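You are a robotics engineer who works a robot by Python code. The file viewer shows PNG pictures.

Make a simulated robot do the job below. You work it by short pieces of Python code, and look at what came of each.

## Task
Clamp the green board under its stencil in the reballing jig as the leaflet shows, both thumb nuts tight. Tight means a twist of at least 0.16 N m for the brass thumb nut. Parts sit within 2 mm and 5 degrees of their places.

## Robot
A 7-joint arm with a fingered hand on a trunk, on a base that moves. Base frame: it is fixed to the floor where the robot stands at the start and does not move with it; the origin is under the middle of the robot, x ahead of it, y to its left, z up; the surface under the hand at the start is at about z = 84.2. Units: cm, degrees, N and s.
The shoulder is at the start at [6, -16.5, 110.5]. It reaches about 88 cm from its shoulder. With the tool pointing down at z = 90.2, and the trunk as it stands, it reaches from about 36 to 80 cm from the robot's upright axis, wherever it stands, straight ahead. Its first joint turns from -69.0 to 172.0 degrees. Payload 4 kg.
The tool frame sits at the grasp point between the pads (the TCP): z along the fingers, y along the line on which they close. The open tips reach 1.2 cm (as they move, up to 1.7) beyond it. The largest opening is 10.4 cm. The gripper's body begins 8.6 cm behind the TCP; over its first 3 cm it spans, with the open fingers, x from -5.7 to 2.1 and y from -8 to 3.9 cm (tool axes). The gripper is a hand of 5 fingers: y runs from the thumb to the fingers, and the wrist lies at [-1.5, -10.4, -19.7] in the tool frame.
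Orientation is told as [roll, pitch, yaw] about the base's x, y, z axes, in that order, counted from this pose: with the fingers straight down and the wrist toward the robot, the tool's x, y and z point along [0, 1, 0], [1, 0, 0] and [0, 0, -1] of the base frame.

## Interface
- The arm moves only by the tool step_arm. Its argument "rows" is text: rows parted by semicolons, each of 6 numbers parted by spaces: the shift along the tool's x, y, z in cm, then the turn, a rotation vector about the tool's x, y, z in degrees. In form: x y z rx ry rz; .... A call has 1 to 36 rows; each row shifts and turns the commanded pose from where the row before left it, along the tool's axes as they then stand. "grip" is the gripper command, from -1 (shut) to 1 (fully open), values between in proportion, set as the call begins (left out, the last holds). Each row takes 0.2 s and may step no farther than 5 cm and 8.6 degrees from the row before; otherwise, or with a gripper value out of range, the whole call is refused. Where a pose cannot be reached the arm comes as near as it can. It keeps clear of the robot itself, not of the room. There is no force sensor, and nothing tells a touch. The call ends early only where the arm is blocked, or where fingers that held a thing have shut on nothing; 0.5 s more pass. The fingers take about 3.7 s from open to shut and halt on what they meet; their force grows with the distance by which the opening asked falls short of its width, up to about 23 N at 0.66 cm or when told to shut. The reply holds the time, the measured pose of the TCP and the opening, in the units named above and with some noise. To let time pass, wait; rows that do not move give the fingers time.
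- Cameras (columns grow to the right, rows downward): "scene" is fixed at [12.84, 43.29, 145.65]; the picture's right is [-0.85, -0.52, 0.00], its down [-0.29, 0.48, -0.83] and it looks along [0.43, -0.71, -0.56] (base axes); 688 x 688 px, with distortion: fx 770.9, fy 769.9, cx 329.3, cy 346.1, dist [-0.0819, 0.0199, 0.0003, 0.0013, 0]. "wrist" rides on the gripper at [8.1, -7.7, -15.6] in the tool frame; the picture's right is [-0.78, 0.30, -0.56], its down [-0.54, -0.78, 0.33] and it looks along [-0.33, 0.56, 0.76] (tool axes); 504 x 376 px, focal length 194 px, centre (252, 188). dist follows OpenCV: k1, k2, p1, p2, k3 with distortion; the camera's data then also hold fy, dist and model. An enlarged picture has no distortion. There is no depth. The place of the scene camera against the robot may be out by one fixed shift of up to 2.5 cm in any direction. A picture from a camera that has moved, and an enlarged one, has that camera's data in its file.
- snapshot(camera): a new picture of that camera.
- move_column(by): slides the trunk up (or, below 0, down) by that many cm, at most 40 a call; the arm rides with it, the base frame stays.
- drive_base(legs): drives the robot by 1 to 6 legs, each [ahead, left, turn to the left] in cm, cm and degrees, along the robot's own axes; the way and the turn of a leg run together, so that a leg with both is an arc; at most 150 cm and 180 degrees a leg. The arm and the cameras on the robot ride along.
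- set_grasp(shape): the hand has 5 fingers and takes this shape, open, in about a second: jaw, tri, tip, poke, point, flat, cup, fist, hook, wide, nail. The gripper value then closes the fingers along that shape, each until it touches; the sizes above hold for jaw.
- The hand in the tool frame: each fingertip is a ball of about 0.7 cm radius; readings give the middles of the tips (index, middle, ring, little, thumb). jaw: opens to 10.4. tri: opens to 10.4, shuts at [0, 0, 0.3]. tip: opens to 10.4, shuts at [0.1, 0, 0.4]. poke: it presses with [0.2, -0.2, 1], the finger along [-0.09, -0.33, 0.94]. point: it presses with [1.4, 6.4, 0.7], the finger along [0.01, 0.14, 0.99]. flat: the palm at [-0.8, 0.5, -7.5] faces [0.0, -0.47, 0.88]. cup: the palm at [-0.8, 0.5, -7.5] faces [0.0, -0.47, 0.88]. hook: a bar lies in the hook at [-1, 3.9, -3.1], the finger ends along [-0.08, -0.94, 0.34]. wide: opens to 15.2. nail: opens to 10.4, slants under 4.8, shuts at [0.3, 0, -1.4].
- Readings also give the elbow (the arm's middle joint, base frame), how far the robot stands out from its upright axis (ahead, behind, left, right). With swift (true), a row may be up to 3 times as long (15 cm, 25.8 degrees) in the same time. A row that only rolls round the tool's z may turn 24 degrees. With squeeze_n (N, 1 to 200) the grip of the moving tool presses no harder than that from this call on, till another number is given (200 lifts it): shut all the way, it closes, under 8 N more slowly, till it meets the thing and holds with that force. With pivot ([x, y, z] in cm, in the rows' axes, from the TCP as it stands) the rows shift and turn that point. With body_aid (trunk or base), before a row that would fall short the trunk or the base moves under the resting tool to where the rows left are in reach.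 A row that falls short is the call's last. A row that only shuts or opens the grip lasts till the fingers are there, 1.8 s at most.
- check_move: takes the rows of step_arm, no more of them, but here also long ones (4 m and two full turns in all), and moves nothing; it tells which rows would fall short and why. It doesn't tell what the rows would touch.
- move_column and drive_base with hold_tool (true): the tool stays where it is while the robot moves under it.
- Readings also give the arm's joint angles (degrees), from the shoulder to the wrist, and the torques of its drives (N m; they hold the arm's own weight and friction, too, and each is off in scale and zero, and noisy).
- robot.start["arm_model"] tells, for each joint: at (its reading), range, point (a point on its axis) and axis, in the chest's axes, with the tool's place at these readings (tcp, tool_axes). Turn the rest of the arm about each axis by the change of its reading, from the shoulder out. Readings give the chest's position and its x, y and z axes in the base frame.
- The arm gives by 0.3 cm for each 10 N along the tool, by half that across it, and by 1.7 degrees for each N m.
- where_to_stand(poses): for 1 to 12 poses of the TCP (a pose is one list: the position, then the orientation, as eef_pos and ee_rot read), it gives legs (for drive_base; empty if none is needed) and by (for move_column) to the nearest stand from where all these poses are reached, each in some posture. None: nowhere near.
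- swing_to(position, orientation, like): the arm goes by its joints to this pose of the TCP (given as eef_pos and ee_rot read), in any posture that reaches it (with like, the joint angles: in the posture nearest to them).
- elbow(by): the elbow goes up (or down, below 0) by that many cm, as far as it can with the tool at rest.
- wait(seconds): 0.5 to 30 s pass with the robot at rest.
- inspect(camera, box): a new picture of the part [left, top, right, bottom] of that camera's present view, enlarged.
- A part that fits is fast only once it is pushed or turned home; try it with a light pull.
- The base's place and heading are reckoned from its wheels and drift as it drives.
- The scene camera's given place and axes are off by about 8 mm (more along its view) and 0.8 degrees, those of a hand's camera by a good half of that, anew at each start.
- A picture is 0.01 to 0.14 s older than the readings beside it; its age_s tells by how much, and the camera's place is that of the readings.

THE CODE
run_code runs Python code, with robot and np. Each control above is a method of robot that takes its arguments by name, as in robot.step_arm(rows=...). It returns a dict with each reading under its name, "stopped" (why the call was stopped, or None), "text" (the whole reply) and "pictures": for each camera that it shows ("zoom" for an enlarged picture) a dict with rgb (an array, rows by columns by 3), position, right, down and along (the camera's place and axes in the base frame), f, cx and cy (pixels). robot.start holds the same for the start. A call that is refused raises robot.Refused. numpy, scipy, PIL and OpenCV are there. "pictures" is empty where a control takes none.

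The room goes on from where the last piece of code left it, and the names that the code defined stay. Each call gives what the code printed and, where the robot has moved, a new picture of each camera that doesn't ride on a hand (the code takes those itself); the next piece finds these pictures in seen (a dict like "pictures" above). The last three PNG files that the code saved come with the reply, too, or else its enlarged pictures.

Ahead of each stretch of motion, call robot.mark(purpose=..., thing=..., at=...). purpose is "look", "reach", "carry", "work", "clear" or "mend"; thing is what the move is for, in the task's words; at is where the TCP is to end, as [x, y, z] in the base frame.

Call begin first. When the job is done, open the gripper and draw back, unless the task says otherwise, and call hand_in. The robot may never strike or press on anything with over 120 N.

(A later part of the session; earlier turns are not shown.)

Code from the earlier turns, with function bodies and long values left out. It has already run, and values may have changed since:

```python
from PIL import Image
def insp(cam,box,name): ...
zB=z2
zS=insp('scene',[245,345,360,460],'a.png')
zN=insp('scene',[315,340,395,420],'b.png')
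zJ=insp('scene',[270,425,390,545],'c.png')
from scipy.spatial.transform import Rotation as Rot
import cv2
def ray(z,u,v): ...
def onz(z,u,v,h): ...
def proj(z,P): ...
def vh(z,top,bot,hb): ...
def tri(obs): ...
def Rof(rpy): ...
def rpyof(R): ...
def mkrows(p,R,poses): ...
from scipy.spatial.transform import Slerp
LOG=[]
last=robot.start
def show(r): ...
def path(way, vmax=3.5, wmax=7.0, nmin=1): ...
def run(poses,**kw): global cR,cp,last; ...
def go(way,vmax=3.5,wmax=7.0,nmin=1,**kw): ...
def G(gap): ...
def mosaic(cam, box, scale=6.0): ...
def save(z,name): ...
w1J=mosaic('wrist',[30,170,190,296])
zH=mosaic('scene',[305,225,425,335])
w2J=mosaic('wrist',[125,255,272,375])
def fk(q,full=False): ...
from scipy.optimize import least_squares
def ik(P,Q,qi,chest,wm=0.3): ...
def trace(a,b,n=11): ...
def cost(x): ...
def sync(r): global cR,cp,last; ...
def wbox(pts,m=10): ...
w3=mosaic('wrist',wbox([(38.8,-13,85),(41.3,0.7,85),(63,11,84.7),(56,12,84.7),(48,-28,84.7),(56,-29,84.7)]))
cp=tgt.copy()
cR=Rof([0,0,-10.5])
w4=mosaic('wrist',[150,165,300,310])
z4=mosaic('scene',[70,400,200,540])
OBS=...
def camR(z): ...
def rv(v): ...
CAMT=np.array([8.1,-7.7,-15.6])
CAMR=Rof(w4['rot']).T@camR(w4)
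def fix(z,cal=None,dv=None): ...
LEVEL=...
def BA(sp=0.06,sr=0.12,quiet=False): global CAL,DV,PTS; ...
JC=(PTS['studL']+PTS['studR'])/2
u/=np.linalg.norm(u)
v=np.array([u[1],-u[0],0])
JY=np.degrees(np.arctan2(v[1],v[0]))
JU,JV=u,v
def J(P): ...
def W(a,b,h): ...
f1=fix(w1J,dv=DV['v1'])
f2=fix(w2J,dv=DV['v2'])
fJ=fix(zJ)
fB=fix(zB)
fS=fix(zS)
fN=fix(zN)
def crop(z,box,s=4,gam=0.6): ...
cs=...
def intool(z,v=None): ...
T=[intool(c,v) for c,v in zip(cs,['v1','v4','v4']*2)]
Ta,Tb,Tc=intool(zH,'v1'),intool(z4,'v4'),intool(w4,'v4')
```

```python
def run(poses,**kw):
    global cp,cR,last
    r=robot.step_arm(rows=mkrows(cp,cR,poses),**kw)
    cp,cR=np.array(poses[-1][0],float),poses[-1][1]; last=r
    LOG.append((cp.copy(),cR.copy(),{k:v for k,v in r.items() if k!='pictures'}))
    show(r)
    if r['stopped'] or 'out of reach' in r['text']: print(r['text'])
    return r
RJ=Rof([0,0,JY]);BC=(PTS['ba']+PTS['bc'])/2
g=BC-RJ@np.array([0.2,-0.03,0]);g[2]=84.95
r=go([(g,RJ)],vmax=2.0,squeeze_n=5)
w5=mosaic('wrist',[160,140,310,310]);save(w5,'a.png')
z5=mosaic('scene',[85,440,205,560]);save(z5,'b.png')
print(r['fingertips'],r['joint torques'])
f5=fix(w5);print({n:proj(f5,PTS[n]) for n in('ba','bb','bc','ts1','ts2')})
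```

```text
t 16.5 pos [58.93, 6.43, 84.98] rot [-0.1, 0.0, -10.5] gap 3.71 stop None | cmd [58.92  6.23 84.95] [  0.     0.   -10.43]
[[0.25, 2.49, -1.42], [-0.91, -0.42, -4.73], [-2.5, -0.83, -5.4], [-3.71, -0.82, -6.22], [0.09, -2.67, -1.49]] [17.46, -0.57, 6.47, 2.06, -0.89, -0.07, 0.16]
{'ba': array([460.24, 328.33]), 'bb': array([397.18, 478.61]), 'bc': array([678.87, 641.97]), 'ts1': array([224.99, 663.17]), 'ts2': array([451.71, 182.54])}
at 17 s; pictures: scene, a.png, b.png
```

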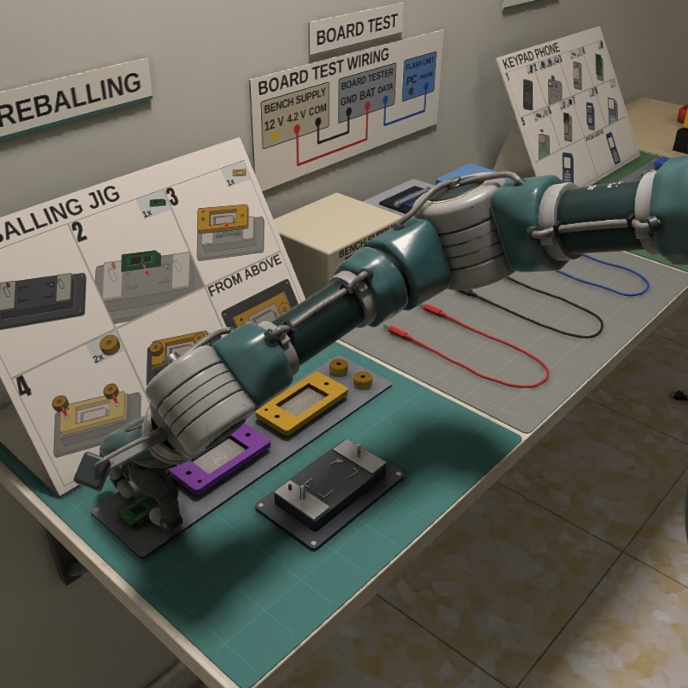

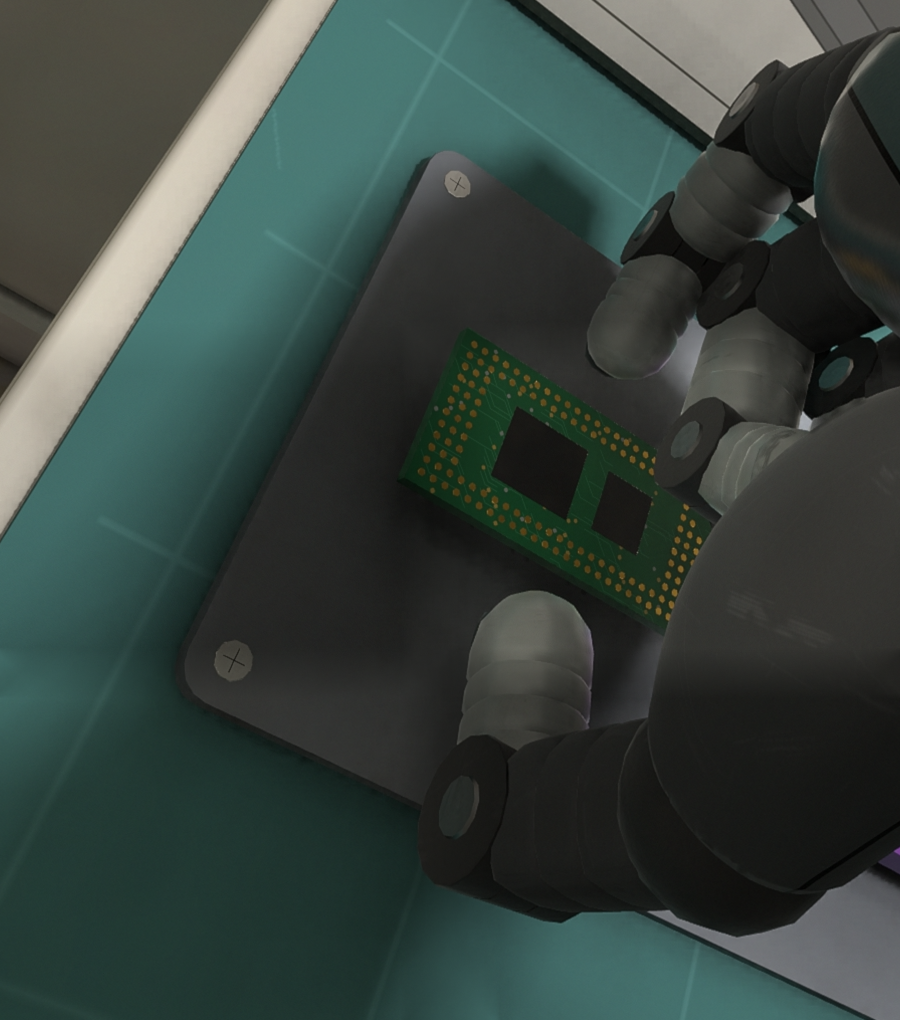

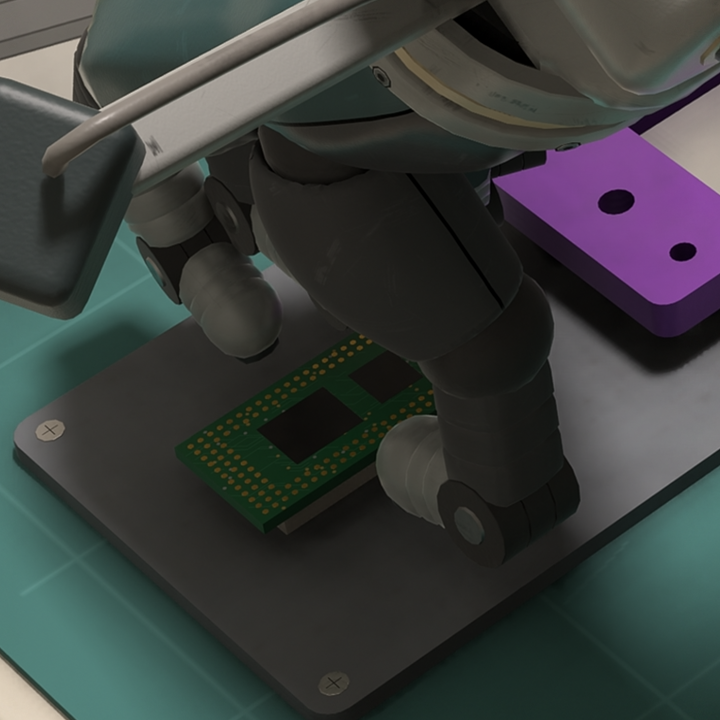

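```python
OBS+=[(w5,'v5',dict(ts1=(233,661),ts2=(457,184),ba=(466,329),bb=(404,477),IDX=(632,333))),(z5,'v5',dict(ts1=(334,684),ts2=(50,430),pl=(616,202),pp=(683,251),IDX=(238,313)))]
BA(quiet=False)
def toolpose(zz):
    # tool pose from a corrected wrist camera pose
    Rc=camR(zz);R=Rc@(CAMR@rv(CAL[3:6])).T;return zz['position']-R@(CAMT+CAMR@CAL[:3]),R
t,R=toolpose(fix(w5,dv=DV['v5']));print(t,rpyof(R),{n:R.T@(PTS[n]-t) for n in('ba','bb','bc')})
for z in (w1J,w2J,w3,w4,w5): print(Rof(z['rot']).T@(z['position']-z['tcp']),Rot.from_matrix(CAMR.T@Rof(z['rot']).T@camR(z)).as_rotvec(degrees=True),CAMR@camR(z).T@(z['position']-z['tcp']))
```

```text
v0 wrist rms 0.41 {}
v0 wrist rms 0.26 {}
v0 wrist rms 0.75 {'bb': [-0.8, 1.8]}
v1 wrist rms 0.44 {}
v1 wrist rms 0.36 {}
v1 wrist rms 0.47 {}
v2 wrist rms 0.43 {}
v2 wrist rms 0.39 {}
v2 wrist rms 0.29 {}
v3 wrist rms 0.51 {}
v4 wrist rms 1.43 {'IDX': [1.6, -5.0]}
s scene rms 0.21 {}
s scene rms 0.31 {}
s scene rms 0.25 {}
v4 scene rms 1.59 {'IDX': [0.1, -5.3]}
v1 scene rms 2.36 {'IDX': [3.3, -0.7]}
v5 wrist rms 1.28 {'IDX': [-3.9, -0.9]}
v5 scene rms 2.09 {'IDX': [3.4, 5.6]}
cal [ 0.09  0.2   0.49  0.07 -0.38  0.09 -0.07  0.4   1.35 -1.36  0.06 -0.7  -0.52  0.04] 
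sd  [0.04 0.05 0.12 0.11 0.08 0.09 0.15 0.17 0.12 0.23 0.08 0.11 0.07 0.19]
v0 [-0.01  0.    0.02  0.03 -0.08 -0.04]
v1 [-0.   -0.05  0.13  0.12 -0.01  0.02]
v2 [ 0.03 -0.11 -0.11 -0.06  0.08  0.06]
v3 [-0.02  0.09 -0.05 -0.    0.09 -0.03]
v4 [ 0.04 -0.   -0.02 -0.03 -0.03 -0.01]
v5 [-0.03  0.07  0.03 -0.02 -0.02  0.04]
{'ba': [60.64, 8.78, 85.8], 'bb': [58.1, 9.24, 85.8], 'bc': [57.15, 4.12, 85.8], 'hl': [55.25, -12.82, 86.39], 'hp': [57.14, -13.14, 86.39], 'hr': [53.75, -21.51, 86.39], 'js1': [41.38, 0.41, 85.0], 'js2': [49.07, -1.01, 85.0], 'js3': [38.86, -13.18, 85.0], 'js4': [46.56, -14.6, 85.0], 'n1': [50.81, -25.66, 86.11], 'n2': [54.94, -26.41, 86.11], 'pin': [46.64, -3.12, 87.52], 'pl': [57.8, 0.44, 86.39], 'pp': [55.92, 0.79, 86.39], 'pr': [56.19, -8.23, 86.39], 'studL': [44.77, -2.77, 88.55], 'studR': [43.17, -11.44, 88.55], 'ts1': [55.38, 10.57, 84.8], 'ts2': [63.66, 9.04, 84.8], 'ts3': [48.31, -27.66, 84.8], 'ts4': [56.59, -29.2, 84.8]}
[58.87  6.36 84.9 ] [ -0.08  -0.01 -10.49] {'ba': array([ 2.7,  1.3, -0.9]), 'bb': array([ 2.69, -1.28, -0.9 ]), 'bc': array([-2.51, -1.28, -0.89])}
[  8.17  -7.7  -15.5 ] [ 0.02  0.06 -0.04] [  8.16  -7.69 -15.51]
[  8.23  -7.78 -15.68] [ 0.12 -0.14 -0.06] [  8.28  -7.76 -15.67]
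[  8.08  -7.74 -15.6 ] [ 0.12  0.   -0.12] [  8.1   -7.71 -15.61]
[  8.03  -7.81 -15.49] [ 0.  0. -0.] [  8.03  -7.81 -15.49]
[  7.94  -7.69 -15.49] [-0.01 -0.03  0.04] [  7.95  -7.7  -15.49]
at 17 s; pictures: none, as the robot has not moved
```

```python
def intool(z,tp=None):
    zz=fix(z)
    if z['cam']=='wrist':
        Rc=CAMR@rv(CAL[3:6]);zz.update(position=CAMT+CAMR@CAL[:3],right=Rc[:,0],down=Rc[:,1],along=Rc[:,2]);return zz
    t,R=tp
    zz.update(position=R.T@(zz['position']-t),right=R.T@zz['right'],down=R.T@zz['down'],along=R.T@zz['along']);return zz
tp1,tp4,tp5=[toolpose(fix(z,dv=DV[v])) for z,v in((w1J,'v1'),(w4,'v4'),(w5,'v5'))]
T=[intool(c,v) for c,v in zip(cs,[tp1,tp4,tp4]*2)]
Ta,Tb,Tc,Td=intool(zH,tp1),intool(z4,tp4),intool(w4),intool(z5,tp5)
print('idx ball',tri([(T[0],(255,215)),(T[1],(217,208)),(T[2],(215,208))]))
for a,b in [((268,376),(237,381)),((312,360),(305,355)),((347,338),(353,320))]: print('nail',tri([(T[0],a),(T[1],b)]))
print('thumb ball',tri([(T[3],(215,205)),(T[4],(235,200)),(T[5],(270,260))]))
print('thumb nail',tri([(T[3],(80,342)),(T[4],(122,350))]),tri([(T[3],(80,342)),(T[5],(80,168))]))
print('thumb joint',tri([(Ta,(571,526)),(Tb,(472,414)),(Tc,(518,656)),(Td,(469,525))]),'idx joint',tri([(Ta,(148,373)),(Tb,(148,167)),(Tc,(706,77))]),'mid joint',tri([(Ta,(355,355)),(Tb,(320,186)),(Tc,(745,289))]))
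```

```text
idx ball (array([ 0.43,  2.38, -1.67]), [0.02, 0.02, 0.03])
nail (array([ 0.69,  2.09, -0.93]), [0.0, 0.0])
nail (array([ 0.32,  2.08, -0.86]), [0.0, 0.0])
nail (array([ 0.04,  2.08, -0.87]), [0.02, 0.02])
thumb ball (array([ 0.41, -2.85, -1.76]), [0.02, 0.02, 0.02])
thumb nail (array([ 0.93, -2.49, -1.03]), [0.07, 0.07]) (array([ 1.06, -2.62, -1.21]), [0.07, 0.07])
thumb joint (array([ 1.04, -5.05, -2.35]), [0.05, 0.01, 0.03, 0.02]) idx joint (array([ 0.99,  4.06, -2.08]), [0.03, 0.01, 0.04]) mid joint (array([ 0.04,  0.21, -3.35]), [0.04, 0.04, 0.02])
at 17 s; pictures: none, as the robot has not moved
```

```python
OBS=[(z,v,{k:a for k,a in d.items() if k!='IDX'}) for z,v,d in OBS];OBS=[o for o in OBS if o[2]]
def uncrop(c,z,uv): s=c['f']/z['f'];return tuple((np.array(uv)-[c['cx'],c['cy']])/s+[z['cx'],z['cy']])
OBS+=[(zH,'v1',dict(H_idx=uncrop(cs[0],zH,(255,215)),H_thb=uncrop(cs[3],zH,(215,205)),H_na=uncrop(cs[0],zH,(268,376)),H_nb=uncrop(cs[0],zH,(312,360)),H_tj=(571,526),H_ij=(148,373),H_mj=(355,355))),
(z4,'v4',dict(H_idx=uncrop(cs[1],z4,(217,208)),H_thb=uncrop(cs[4],z4,(235,200)),H_na=uncrop(cs[1],z4,(237,381)),H_nb=uncrop(cs[1],z4,(305,355)),H_tj=(472,414),H_ij=(148,167))),
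(w4,'v4',dict(H_idx=uncrop(cs[2],w4,(215,208)),H_thb=uncrop(cs[5],w4,(270,260)),H_tj=(518,656),H_ij=(706,77),H_mj=(745,289))),
(z5,'v5',dict(H_tj=(469,525),H_ij=(156,268)))]
def vprior(z):
    R=camR(z)@CAMR.T;t=z['position']-R@CAMT
    if 'tcp' in z: t=(t+z['tcp'])/2;R=Rot.from_matrix([R,Rof(z['rot'])]).mean().as_matrix()
    return t,R
HP=dict(H_idx=np.array([0.25,2.49,-1.42]),H_thb=np.array([0.09,-2.67,-1.49]))
def camat(z,t,R,cal=None):
    cal=CAL if cal is None else cal
    Rc=R@CAMR@rv(cal[3:6]);o=dict(z);o.update(position=t+R@(CAMT+CAMR@cal[:3]),right=Rc[:,0],down=Rc[:,1],along=Rc[:,2],f=z['f']*(1+cal[6]/100));return o
def BA(sp=0.09,sr=0.15,quiet=False):
    global CAL,PTS,VP
    names=sorted({k for _,_,d in OBS for k in d});V0={}
    for z,v,_ in OBS:
        if z['cam']=='wrist' and v not in V0: V0[v]=vprior(z)
    views=list(V0)
    P0=[np.zeros(3) if n[:2]=='H_' else PTS[n] if n in PTS else tri([(fix(z),d[n]) for z,_,d in OBS if n in d])[0] for n in names]
    def un(x): return x[:14],dict(zip(views,x[14:14+6*len(views)].reshape(-1,6))),dict(zip(names,x[14+6*len(views):].reshape(-1,3)))
    def f(x,rep=False):
        cal,dv,P=un(x);res=[];vp={v:(V0[v][0]+dv[v][:3],rv(dv[v][3:])@V0[v][1]) for v in views}
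        for z,v,d in OBS:
            zz=fix(z,cal) if z['cam']=='scene' else camat(z,*vp[v],cal)
            Q=np.array([P[n] if n[:2]!='H_' else vp[v][0]+vp[v][1]@P[n] for n in d])
            e=proj(zz,Q)-np.array(list(d.values()));
            if rep: print(v,z['cam'],'rms %.2f'%np.sqrt((e**2).mean()),{n:np.round(a,1).tolist() for n,a in zip(d,e) if np.abs(a).max()>1.5})
            res.append((e/np.array([2.5 if n in HP else 1. if n[:2]=='H_' else 0.7 for n in d])[:,None]).ravel())
        res.append(cal/np.array([.4,.4,.7,.4,.4,.4,.2,2,2,2,.8,.8,.8,.2]))
        for v in views: res.append(dv[v]/np.array([sp]*3+[sr]*3))
        for n in HP: res.append((P[n]-HP[n])/0.08)
        for g in LEVEL:
            h=np.array([P[n][2] for n in g]);res.append((h-h.mean())/0.005)
        f.vp=vp;return np.concatenate(res)
    s=least_squares(f,np.r_[CAL,np.zeros(6*len(views)),np.ravel(P0)]);f(s.x,not quiet);VP=f.vp
    CAL,dv,PTS=un(s.x);sd=np.sqrt(np.diag(np.linalg.inv(s.jac.T@s.jac)))
    print('cal',CAL,'\nsd ',sd[:14]);[print(v,dv[v]) for v in views];print({n:np.round(PTS[n],2).tolist() for n in names})
BA()
t,R=VP['v5'];print(t,rpyof(R),{n:R.T@(PTS[n]-t) for n in('ba','bb','bc')})
```

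```text
v0 wrist rms 0.41 {}
v0 wrist rms 0.27 {}
v0 wrist rms 0.76 {'bb': [-0.8, 1.8]}
v1 wrist rms 0.47 {'studL': [-0.0, 1.5]}
v1 wrist rms 0.37 {}
v1 wrist rms 0.46 {}
v2 wrist rms 0.44 {}
v2 wrist rms 0.44 {}
v2 wrist rms 0.28 {}
v3 wrist rms 0.49 {}
v4 wrist rms 0.29 {}
s scene rms 0.30 {}
s scene rms 0.30 {}
s scene rms 0.26 {}
v4 scene rms 0.40 {}
v5 wrist rms 0.36 {}
v5 scene rms 0.35 {}
v1 scene rms 0.97 {'H_thb': [-2.4, 1.2], 'H_tj': [1.7, 0.0]}
v4 scene rms 0.49 {}
v4 wrist rms 1.03 {'H_idx': [-1.7, 0.5], 'H_thb': [0.9, 1.7], 'H_ij': [0.5, -1.7]}
v5 scene rms 1.03 {'H_ij': [1.1, 1.7]}
cal [ 0.18  0.26  0.84  0.01 -0.38  0.04 -0.21  0.38  1.37 -0.98  0.05 -0.68 -0.52  0.04] 
sd  [0.07 0.07 0.1  0.13 0.09 0.11 0.15 0.19 0.13 0.24 0.07 0.13 0.08 0.19]
v0 [-0.01  0.02  0.03  0.05 -0.11 -0.07]
v1 [ 0.05 -0.01  0.09  0.12  0.03  0.01]
v2 [ 0.05 -0.02 -0.09  0.04  0.06  0.11]
v3 [-0.07  0.01 -0.02 -0.04  0.02 -0.03]
v4 [ 0.02 -0.01 -0.05 -0.06  0.04 -0.04]
v5 [-0.04  0.02  0.04 -0.04 -0.02  0.03]
{'H_idx': [0.22, 2.51, -1.45], 'H_ij': [0.77, 4.18, -1.88], 'H_mj': [-0.17, 0.34, -3.16], 'H_na': [0.47, 2.2, -0.71], 'H_nb': [0.1, 2.19, -0.64], 'H_thb': [0.14, -2.68, -1.48], 'H_tj': [0.81, -4.92, -2.11], 'ba': [60.76, 8.54, 85.6], 'bb': [58.23, 9.0, 85.6], 'bc': [57.28, 3.89, 85.6], 'hl': [55.37, -13.03, 86.19], 'hp': [57.25, -13.36, 86.19], 'hr': [53.87, -21.72, 86.19], 'js1': [41.51, 0.19, 84.81], 'js2': [49.2, -1.23, 84.81], 'js3': [39.0, -13.4, 84.81], 'js4': [46.68, -14.81, 84.81], 'n1': [50.93, -25.87, 85.91], 'n2': [55.06, -26.62, 85.91], 'pin': [46.77, -3.34, 87.32], 'pl': [57.91, 0.22, 86.19], 'pp': [56.04, 0.56, 86.19], 'pr': [56.31, -8.45, 86.19], 'studL': [44.9, -2.99, 88.36], 'studR': [43.31, -11.66, 88.35], 'ts1': [55.5, 10.33, 84.6], 'ts2': [63.78, 8.81, 84.6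], 'ts3': [48.43, -27.86, 84.6], 'ts4': [56.7, -29.4, 84.6]}
[58.88  6.37 84.96] [ -0.12  -0.03 -10.49] {'ba': array([ 2.48,  1.46, -0.64]), 'bb': array([ 2.46, -1.12, -0.64]), 'bc': array([-2.73, -1.13, -0.63])}
at 17 s; pictures: none, as the robot has not moved
```

```python
def setJ():
    global JC,JU,JV,JY,RJ
    JC=(PTS['studL']+PTS['studR'])/2
    u=(PTS['js1']+PTS['js2']-PTS['js3']-PTS['js4']);u[2]=0;u/=np.linalg.norm(u);JU=u;JV=np.array([u[1],-u[0],0]);JY=np.degrees(np.arctan2(JV[1],JV[0]));RJ=Rof([0,0,JY])
setJ()
r=go([(cp+cR@np.array([-0.28,0.22,0.27]),cR)],nmin=2)
r=run([(cp,cR)]*3,grip=-1,squeeze_n=5)
print(r['text'])
w6=mosaic('wrist',[180,150,310,290]);save(w6,'a.png')
z6=mosaic('scene',[85,440,200,555]);save(crop(z6,(150,250,600,600),2),'b.png')
```

```text
t 17.2 pos [58.91, 5.86, 84.76] rot [-0.1, -0.1, -10.5] gap 3.71 stop None | cmd [59.08  5.92 84.68] [  0.     0.   -10.43]
t 19.1 pos [59.04, 5.97, 84.72] rot [-0.1, 0.0, -10.5] gap 1.98 stop None | cmd [59.08  5.92 84.68] [  0.     0.   -10.43]
clock: 19.1
eef_pos: [59.04, 5.97, 84.72]
ee_rot: [-0.1, 0.0, -10.5]
finger_gap: 1.98
shape: nail
fingertips: [[0.29, 1.69, -1.26], [-0.91, -0.32, -5.43], [-2.55, -0.75, -6.24], [-3.56, -0.79, -6.68], [0.34, -2.0, -1.48]]
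joint angles: [67.5, 13.8, -93.6, 83.3, 31.0, -76.9, 91.1]
joint torques: [17.19, -0.88, 6.11, 1.52, -0.65, -0.11, 0.07]
elbow: [36.85, -22.81, 111.35]
joints allow a turn about the tool's z of: [90.0, -60.0]
trunk travel left (down, up): [-74.0, 17.0]
robot x, y, heading: [-0.09, 0.03, 0.1]
stands out: [65.1, 24.0, 24.0, 29.3]
chest position: [0.38, -0.22, 124.35]
chest axes: [[1.0, 0.0, -0.0028], [0.0, 1.0, 0.0012], [0.0028, -0.0012, 1.0]]
at 19 s; pictures: scene, a.png, b.png
```

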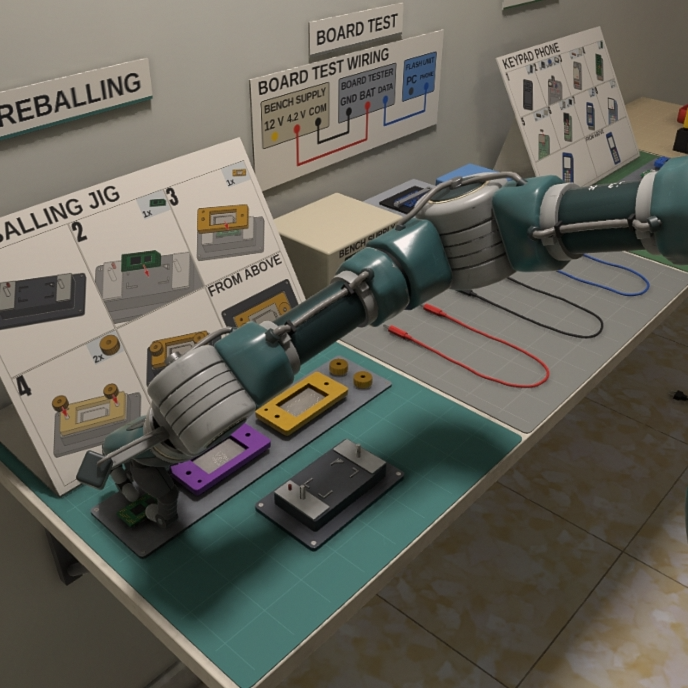

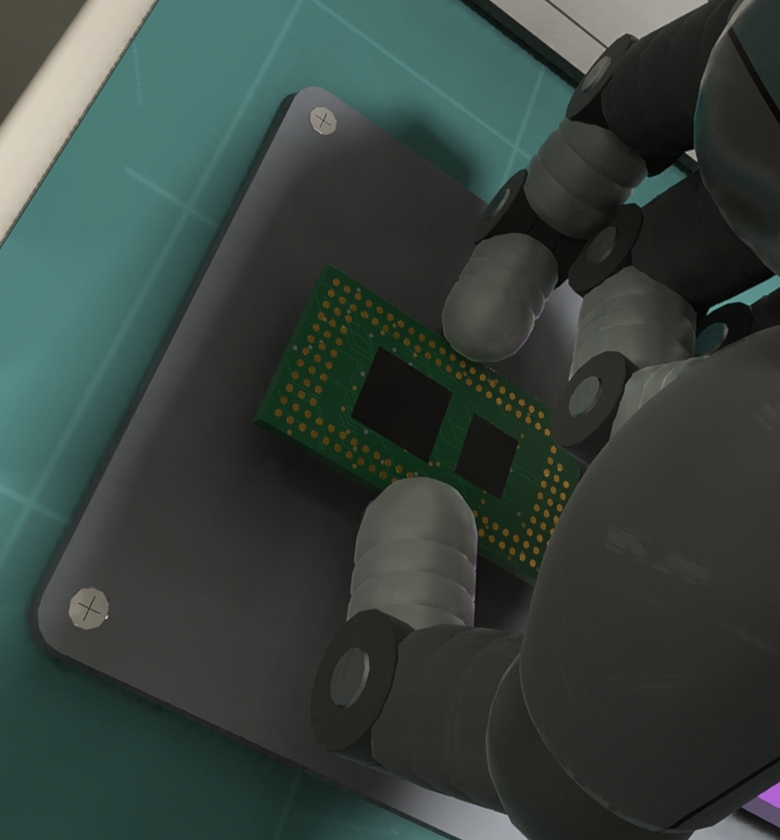

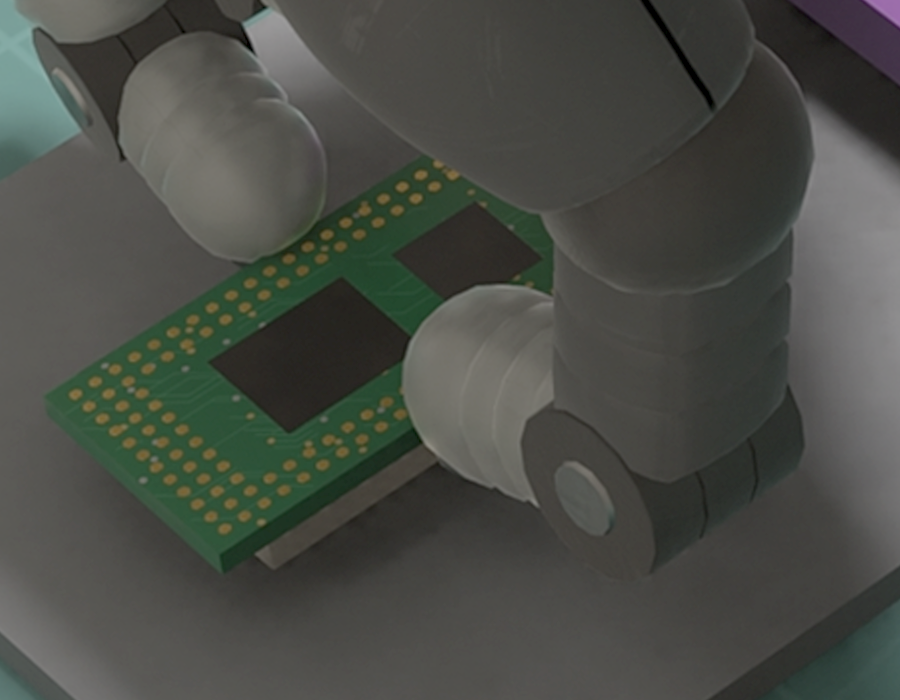

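```python
robot.mark(purpose='carry',thing='green board',at=[float(JC[0]),float(JC[1]),85.9])
r=run([(cp+[0,0,h],cR) for h in (0.4,1.1,1.9,2.7,3.5)]);print(r['fingertips'])
w7=mosaic('wrist',[205,175,290,260]);c7=crop(w7,(0,0,510,510),2,0.7);save(c7,'a.png')
z7=mosaic('scene',[85,425,195,535]);save(crop(z7,(100,200,560,560),2),'b.png')
```

```text
t 20.6 pos [59.0, 5.97, 88.13] rot [-0.1, 0.0, -10.4] gap 1.94 stop None | cmd [59.08  5.92 88.18] [  0.     0.   -10.43]
[[0.29, 1.69, -1.26], [-0.91, -0.33, -5.68], [-2.51, -0.54, -6.42], [-3.7, -0.64, -6.91], [0.34, -2.0, -1.48]]
at 21 s; pictures: scene, a.png, b.png
```

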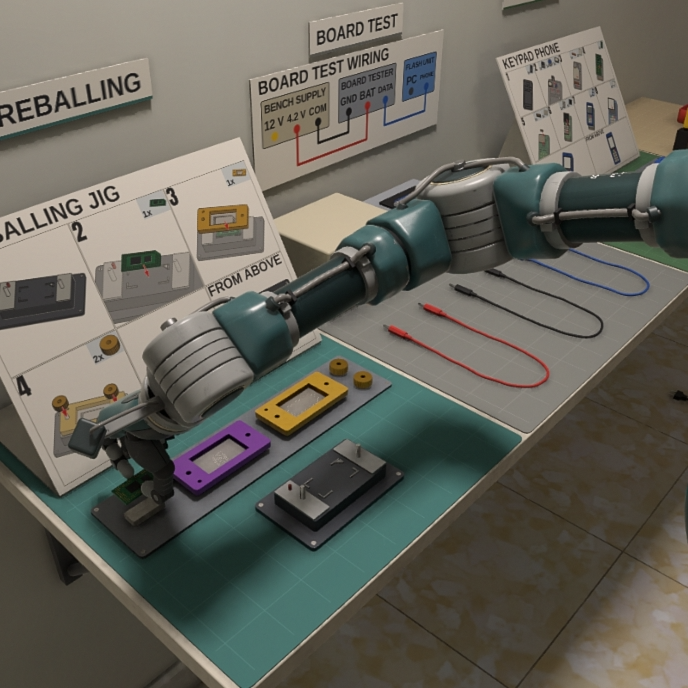

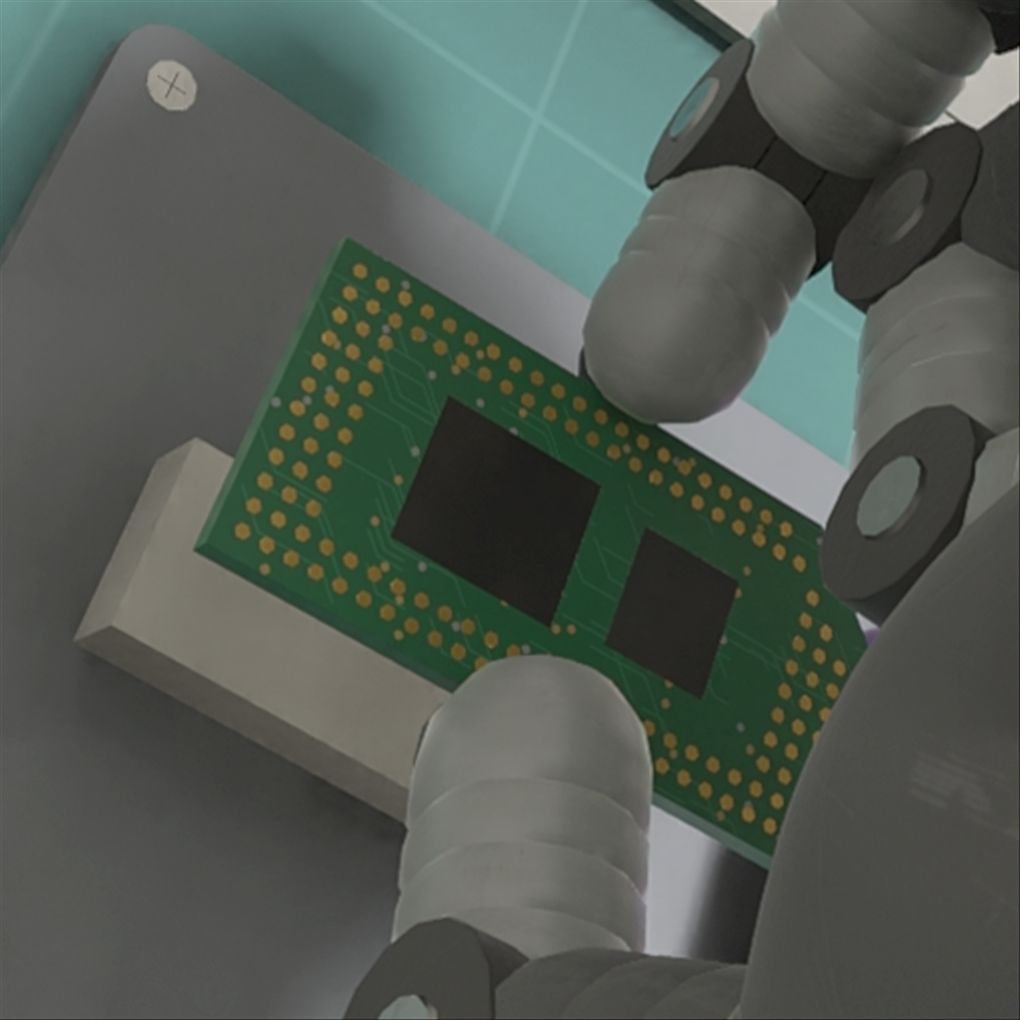

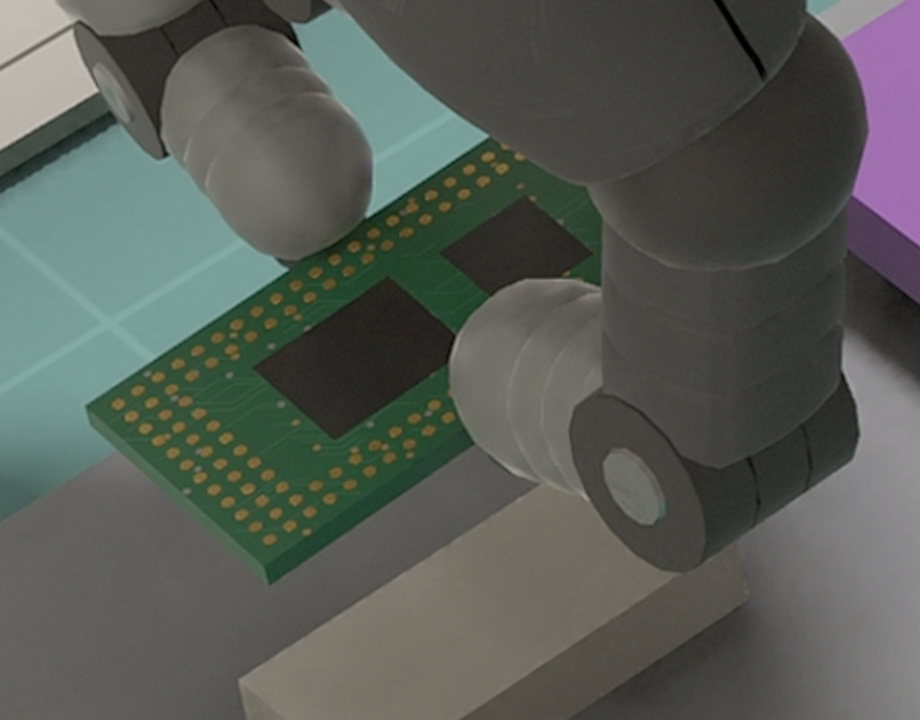

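```python
from scipy import ndimage as ndi
from scipy.spatial import cKDTree
def pads(z,amin=14):
    im=cv2.GaussianBlur(z['rgb'].astype(np.float32),(0,0),0.8);r,g,b=im[...,0],im[...,1],im[...,2]
    m=(r>0.92*g)&(r>1.7*b)&(r>35);lab,n=ndi.label(m);a=ndi.sum(m,lab,range(1,n+1));c=np.array(ndi.center_of_mass(m*r,lab,range(1,n+1)))[:,::-1]
    return c[(a>=amin)&(a<110)]
BC=(PTS['ba']+PTS['bc'])/2;bu=PTS['bb']-PTS['bc'];bu[2]=0;bu/=np.linalg.norm(bu);BR=np.array([bu,[bu[1],-bu[0],0],[0,0,-1]]).T
def padmodel(z,v):
    zz=camat(z,*VP[v]);P=np.array([BR.T@(onz(zz,*uv,BC[2])-BC) for uv in pads(z)]);return P[(abs(P[:,0])<2.6)&(abs(P[:,1])<1.3)]
M4,M5=padmodel(w4,'v4'),padmodel(w5,'v5');d,i=cKDTree(M4).query(M5);print(len(M4),len(M5),np.median(d),np.median(M5-M4[i],0)*10)
BM=M4
def boardpose(cams,p0,R0_):
    D=[pads(c,8 if c['cam']=='scene' else 14) for c in cams];x=np.zeros(6)
    for th in (7,5,3,2):
        pr=[]
        for c,dd in zip(cams,D):
            d,i=cKDTree(dd).query(proj(c,p0+x[:3]+BM@(R0_@rv(x[3:])).T));pr.append((d<th,dd[i]))
        s=least_squares(lambda x:np.concatenate([(proj(c,p0+x[:3]+BM[k]@(R0_@rv(x[3:])).T)-q[k]).ravel() for c,(k,q) in zip(cams,pr)]),x,loss='soft_l1',f_scale=0.5);x=s.x
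    print('n',[k.sum() for k,_ in pr],'rms',np.sqrt((s.fun**2).mean()));return p0+x[:3],R0_@rv(x[3:])
T7=intool(c7);a=onz(T7,348,238,-0.9);b=onz(T7,211,543,-0.9);print(a,b)
pb,Rb=boardpose([intool(w7)],(a+b)/2-[2.6,0,0],np.eye(3));print(pb,Rot.from_matrix(Rb).as_rotvec(degrees=True))
p6,R6=boardpose([intool(w6)],pb,Rb);print(p6,Rot.from_matrix(R6).as_rotvec(degrees=True))
f1=camat(w1J,*VP['v1']);f2=camat(w2J,*VP['v2']);fJ=fix(zJ)
for nm,a,b,c in [('far L end',(545,273),(526,296),(247,304)),('near L end',(439,386),(457,470),(358,377)),('near R end',(570,459),(588,521),(456,296)),('far R end',(665,344),(645,349),(347,226)),('Lfar short',(462,267),(454,313),(227,357)),('Lnear short',(407,324),(416,402),(280,394)),('Rnear short',(650,459),(656,497),(474,244)),('pad2',(609,567),(646,648),(584,275))]:
    P,e=tri([(f1,a),(f2,b)]+([(fJ,c)] if c else []));print(nm,J(P),e)
```

```text
136 129 0.02709338644416712 [-0.14  0.22  0.  ]
[ 2.88  1.09 -0.9 ] [ 2.9  -1.48 -0.9 ]
n [np.int64(119)] rms 0.2598819004575215
[ 0.26 -0.14 -0.85] [-1.71 -3.47  0.61]
n [np.int64(120)] rms 0.27286532692277315
[ 0.25 -0.13 -0.89] [-1.11  0.09  0.42]
far L end [ 1.43  1.43 86.47] [0.03, 0.01, 0.03]
near L end [ 1.43 -1.45 86.49] [0.02, 0.01, 0.03]
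near R end [-1.44 -1.44 86.53] [0.03, 0.01, 0.04]
far R end [-1.46  1.45 86.49] [0.01, 0.02, 0.01]
Lfar short [ 2.72  0.7  86.5 ] [0.02, 0.01, 0.03]
Lnear short [ 2.73 -0.73 86.51] [0.0, 0.01, 0.02]
Rnear short [-2.75 -0.72 86.51] [0.01, 0.01, 0.02]
pad2 [-3.45 -2.87 86.61] [0.01, 0.01, 0.01]
at 21 s; pictures: none, as the robot has not moved
```

```python
def bez(P,n=12):
    from math import comb
    P=np.array(P,float);k=len(P)-1
    return [sum(comb(k,i)*(1-t)**(k-i)*t**i*P[i] for i in range(k+1)) for t in np.linspace(0,1,n+1)[1:]]
def curve(ctrl,R1,n=16):
    pts=bez([cp]+list(ctrl),n);sl=Slerp([0,1],Rot.from_matrix([cR,R1]))
    return [(p,sl(t).as_matrix()) for p,t in zip(pts,np.linspace(0,1,n+1)[1:])]
def chk(poses):
    t=robot.check_move(rows=mkrows(cp,cR,poses))['text'].split('\n')[0];print(t);return t.startswith('every')
Rt=RJ@rv([0,0,-0.6]);g=W(0,0,87.7)-Rt@pb
ps=path(curve([cp+[-2,-2,4.5],g+[1,0,6.5],g],Rt),vmax=2.2)
print(np.array([J(p) for p,_ in ps]))
if chk(ps):
    r=run(ps);print(r['joint angles'],r['fingertips'],r['joint torques'])
    w8=mosaic('wrist',[165,140,310,290]);save(w8,'a.png')
    z8=mosaic('scene',[268,425,388,545]);save(z8,'b.png')
```

```text
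[[15.34 12.03 88.76]
 [14.67 11.56 89.44]
 [13.73 10.9  90.1 ]
 [12.53 10.04 90.68]
 [11.13  9.04 91.15]
 [ 9.58  7.93 91.46]
 [ 7.95  6.73 91.61]
 [ 6.29  5.51 91.59]
 [ 4.68  4.31 91.38]
 [ 3.17  3.16 90.97]
 [ 1.87  2.13 90.34]
 [ 0.85  1.28 89.49]
 [ 0.18  0.67 88.52]
 [-0.14  0.32 87.58]
 [-0.26  0.14 86.85]]
every row is in reach
t 22.9 pos [48.0, -4.75, 91.03] rot [0.1, 0.0, -10.1] gap 0.54 stop stopped in row 11: the held thing left the tool; the commanded pose is now the measured one | cmd [44.2  -7.61 86.85] [ 0.   0.  -9.9]
clock: 22.9
eef_pos: [48.0, -4.75, 91.03]
ee_rot: [0.1, 0.0, -10.1]
finger_gap: 0.54
shape: nail
fingertips: [[0.39, 0.69, -1.31], [-0.91, -0.43, -4.71], [-2.47, -0.7, -5.53], [-3.58, -0.83, -6.08], [0.36, -1.22, -1.48]]
joint angles: [69.8, 37.6, -93.9, 120.9, 30.8, -88.7, 97.3]
joint torques: [14.05, 0.35, 6.43, 1.83, -0.77, -0.23, 0.09]
elbow: [32.36, -35.91, 114.56]
joints allow a turn about the tool's z of: [80.0, -250.0]
trunk travel left (down, up): [-73.9, 17.1]
robot x, y, heading: [-0.09, 0.03, 0.1]
stands out: [53.1, 24.0, 24.0, 42.4]
chest position: [0.37, -0.34, 124.46]
chest axes: [[1.0, -0.0001, -0.0021], [0.0001, 1.0, 0.0026], [0.0021, -0.0026, 1.0]]
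stopped in row 11: the held thing left the tool; the commanded pose is now the measured one
[69.8, 37.6, -93.9, 120.9, 30.8, -88.7, 97.3] [[0.39, 0.69, -1.31], [-0.91, -0.43, -4.71], [-2.47, -0.7, -5.53], [-3.58, -0.83, -6.08], [0.36, -1.22, -1.48]] [14.05, 0.35, 6.43, 1.83, -0.77, -0.23, 0.09]
at 26 s; pictures: scene, a.png, b.png
```

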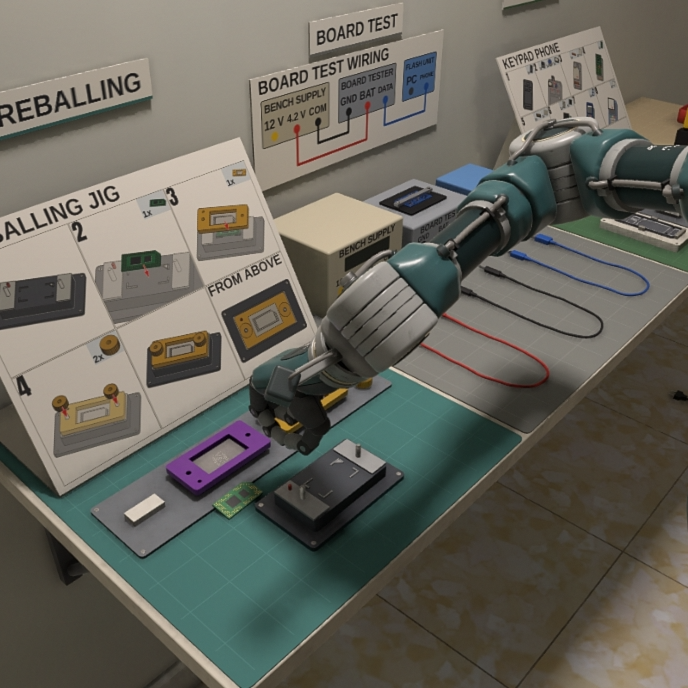

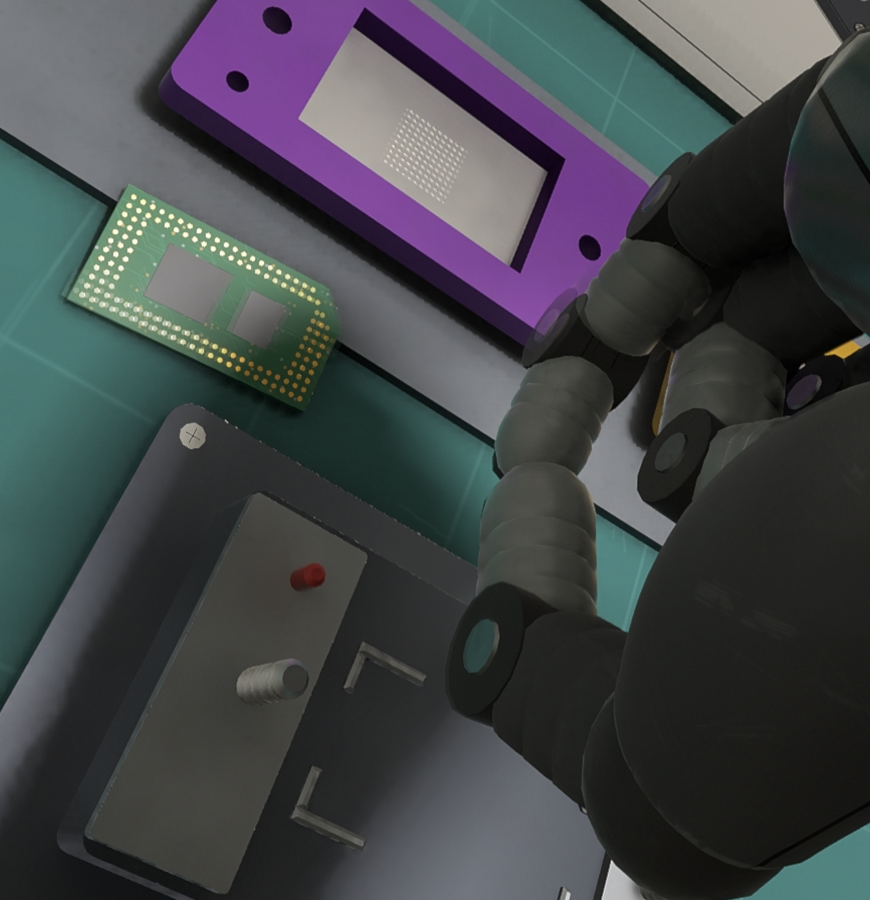

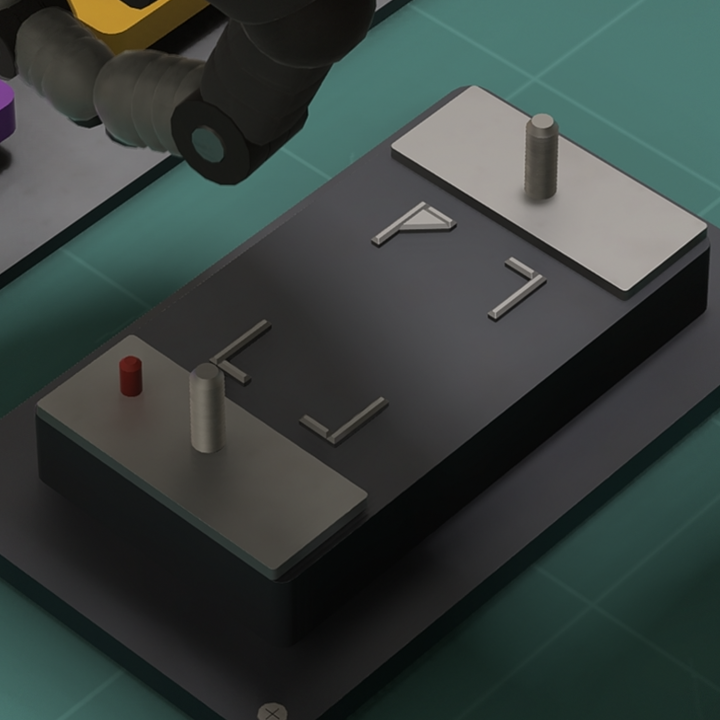

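```python
sync(last)
z8B=mosaic('scene',[185,445,300,560]);c8=crop(z8B,(130,180,500,480),2.5,0.8);save(c8,'a.png')
OBS+=[(w8,'v8',dict(js2=(192,436),studL=(295,679),pin=(316,575)))]
def vfit(z,d,sp=0.09,sr=0.12):
    t0,R0_=vprior(z)
    def f(x): return np.r_[((proj(camat(z,t0+x[:3],rv(x[3:])@R0_),np.array([PTS[n] for n in d]))-np.array(list(d.values())))/0.7).ravel(),x[:3]/sp,x[3:]/sr]
    s=least_squares(f,np.zeros(6));print('vfit',s.x,'res',np.round(s.fun[:-6]*0.7,1));return t0+s.x[:3],rv(s.x[3:])@R0_
VP['v8']=vfit(w8,dict(js2=(192,436),studL=(295,679),pin=(316,575),pl=(277,20),pp=(237,81),pr=(589,247)))
f8=camat(w8,*VP['v8'])
print('tips in grip',onz(T7,675,335,-1.45),onz(T7,675,335,-1.3),onz(T7,535,775,-1.48))
print('open',onz(intool(w5),631,334,-1.45),onz(intool(w5),532,649,-1.48))
T8=intool(w8);print('shut',onz(T8,542,433,-1.4),onz(T8,539,520,-1.48))
Image.fromarray(np.hstack([crop(z8,(0,0,300,220),3)['rgb'],crop(w8,(460,380,620,600),3)['rgb']])).save('b.png')
```

```text
t 22.9 pos [48.0, -4.75, 91.03] rot [0.1, 0.0, -10.1] gap 0.54 stop stopped in row 11: the held thing left the tool; the commanded pose is now the measured one | cmd [48.   -4.75 91.03] [  0.1   0.  -10.1]
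[69.8, 37.6, -93.9, 120.9, 30.8, -88.7, 97.3]
vfit [-0.09  0.04  0.07 -0.09  0.21  0.18] res [ 2.1  0.8 -0.4 -1.2  0.6  0.4 -1.8 -0.8 -1.7 -1.   1.2  2.5]
tips in grip [ 0.35  1.61 -1.45] [ 0.27  1.71 -1.3 ] [ 0.33 -2.01 -1.48]
open [ 0.2   2.53 -1.45] [ 0.17 -2.67 -1.48]
shut [ 0.6   0.48 -1.4 ] [ 0.24 -0.78 -1.48]
at 26 s; pictures: a.png, b.png
```

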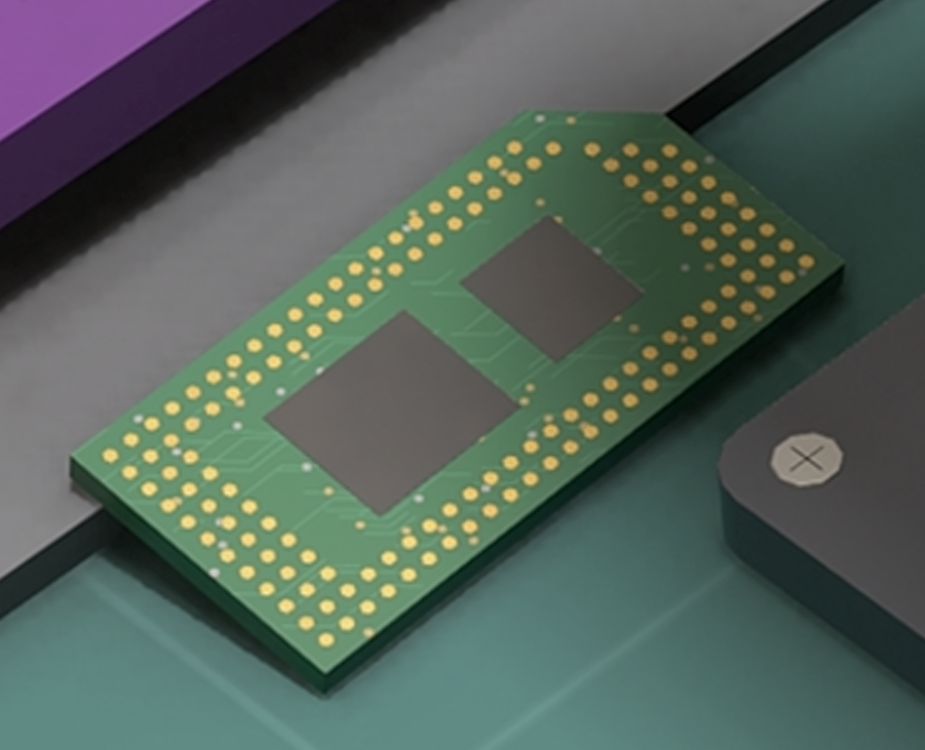

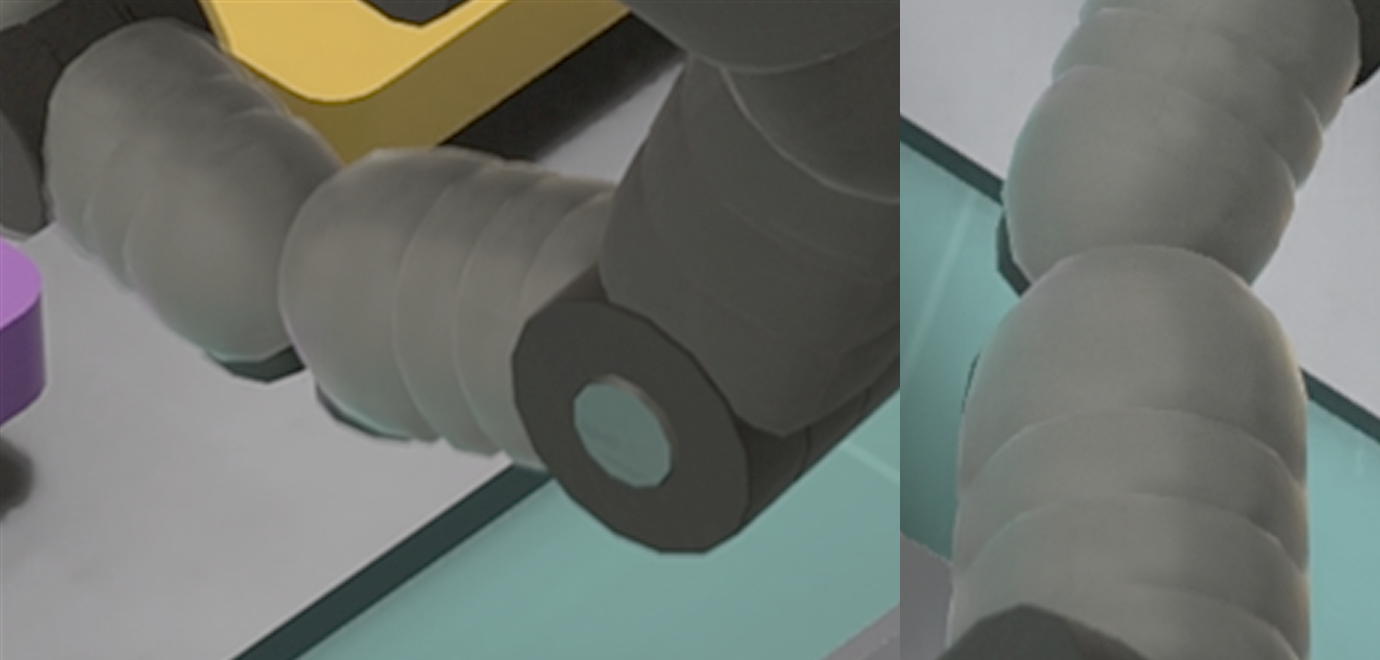

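```python
BCN=dict(a=(2.6,1.3,0),b=(2.6,-1.3,0),c=(-2.6,-1.3,0),d=(-2.6,0.6,0),e=(-1.9,1.3,0))
def posefit(obs,p0,R0_,model):
    def f(x): return np.concatenate([(proj(c,p0+x[:3]+np.array([model[n] for n in d])@(R0_@rv(x[3:])).T)-np.array(list(d.values()))).ravel()/s for c,d,s in obs])
    s=least_squares(f,np.zeros(6));print('res',np.round(s.fun,1));return p0+s.x[:3],R0_@rv(s.x[3:])
fc8=fix(c8)
pB,RB=posefit([(f8,dict(a=(128,184),b=(70,295),c=(304,405)),1),(fc8,dict(a=(70,455),b=(325,674),c=(844,262),d=(665,113),e=(527,110)),2.5)],W(9,6.5,84.7),RJ,BCN)
print(pB,J(pB),Rot.from_matrix(RJ.T@RB).as_rotvec(degrees=True),{n:J(pB+RB@np.array(q)) for n,q in BCN.items()})
print('tray edge',J(onz(fc8,100,505,84.6)),J(onz(fc8,835,0,84.6)),'purple edge',J(onz(f8,178,88,86.19)),J(onz(f8,530,328,86.19)),'js2',proj(fc8,PTS['js2']))
zP=mosaic('scene',[160,400,275,515]);save(zP,'a.png');print({n:proj(fix(zP),PTS[n]) for n in('pl','pp','pr')})
```

```text
res [ 5.4  0.1 -2.5 -0.6 -1.1 13.2 -0.1  1.9  0.7 -0.7 -2.5 -2.3 -5.4 -1.1 -4.  -0.1]
[52.13 -0.96 84.46] [ 7.72  6.74 84.46] [-9.43 -0.59 -3.27] {'a': array([10.39,  7.87, 84.64]), 'b': array([10.24,  5.31, 84.21]), 'c': array([ 5.05,  5.6 , 84.29]), 'd': array([ 5.16,  7.47, 84.6 ]), 'e': array([ 5.9 ,  8.12, 84.7 ])}
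tray edge [10.51  7.4  84.6 ] [ 3.43  7.33 84.6 ] purple edge [10.74  9.34 86.19] [ 1.84  9.37 86.19] js2 [806.03 459.26]
{'pl': array([166.1 , 441.57]), 'pp': array([233.12, 491.65]), 'pr': array([525.68, 209.31])}
at 26 s; pictures: a.png
```

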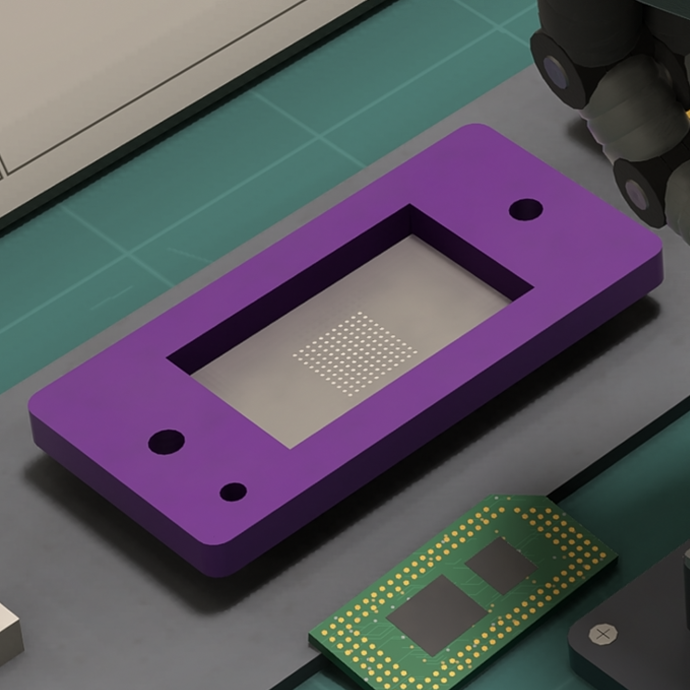

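```python
OBS=OBS[:-1]
w9=mosaic('wrist',[160,135,300,290]);save(w9,'a.png')
c9=crop(w9,(70,190,400,500),3,0.8);save(c9,'b.png')
```

```text
at 26 s; pictures: a.png, b.png
```

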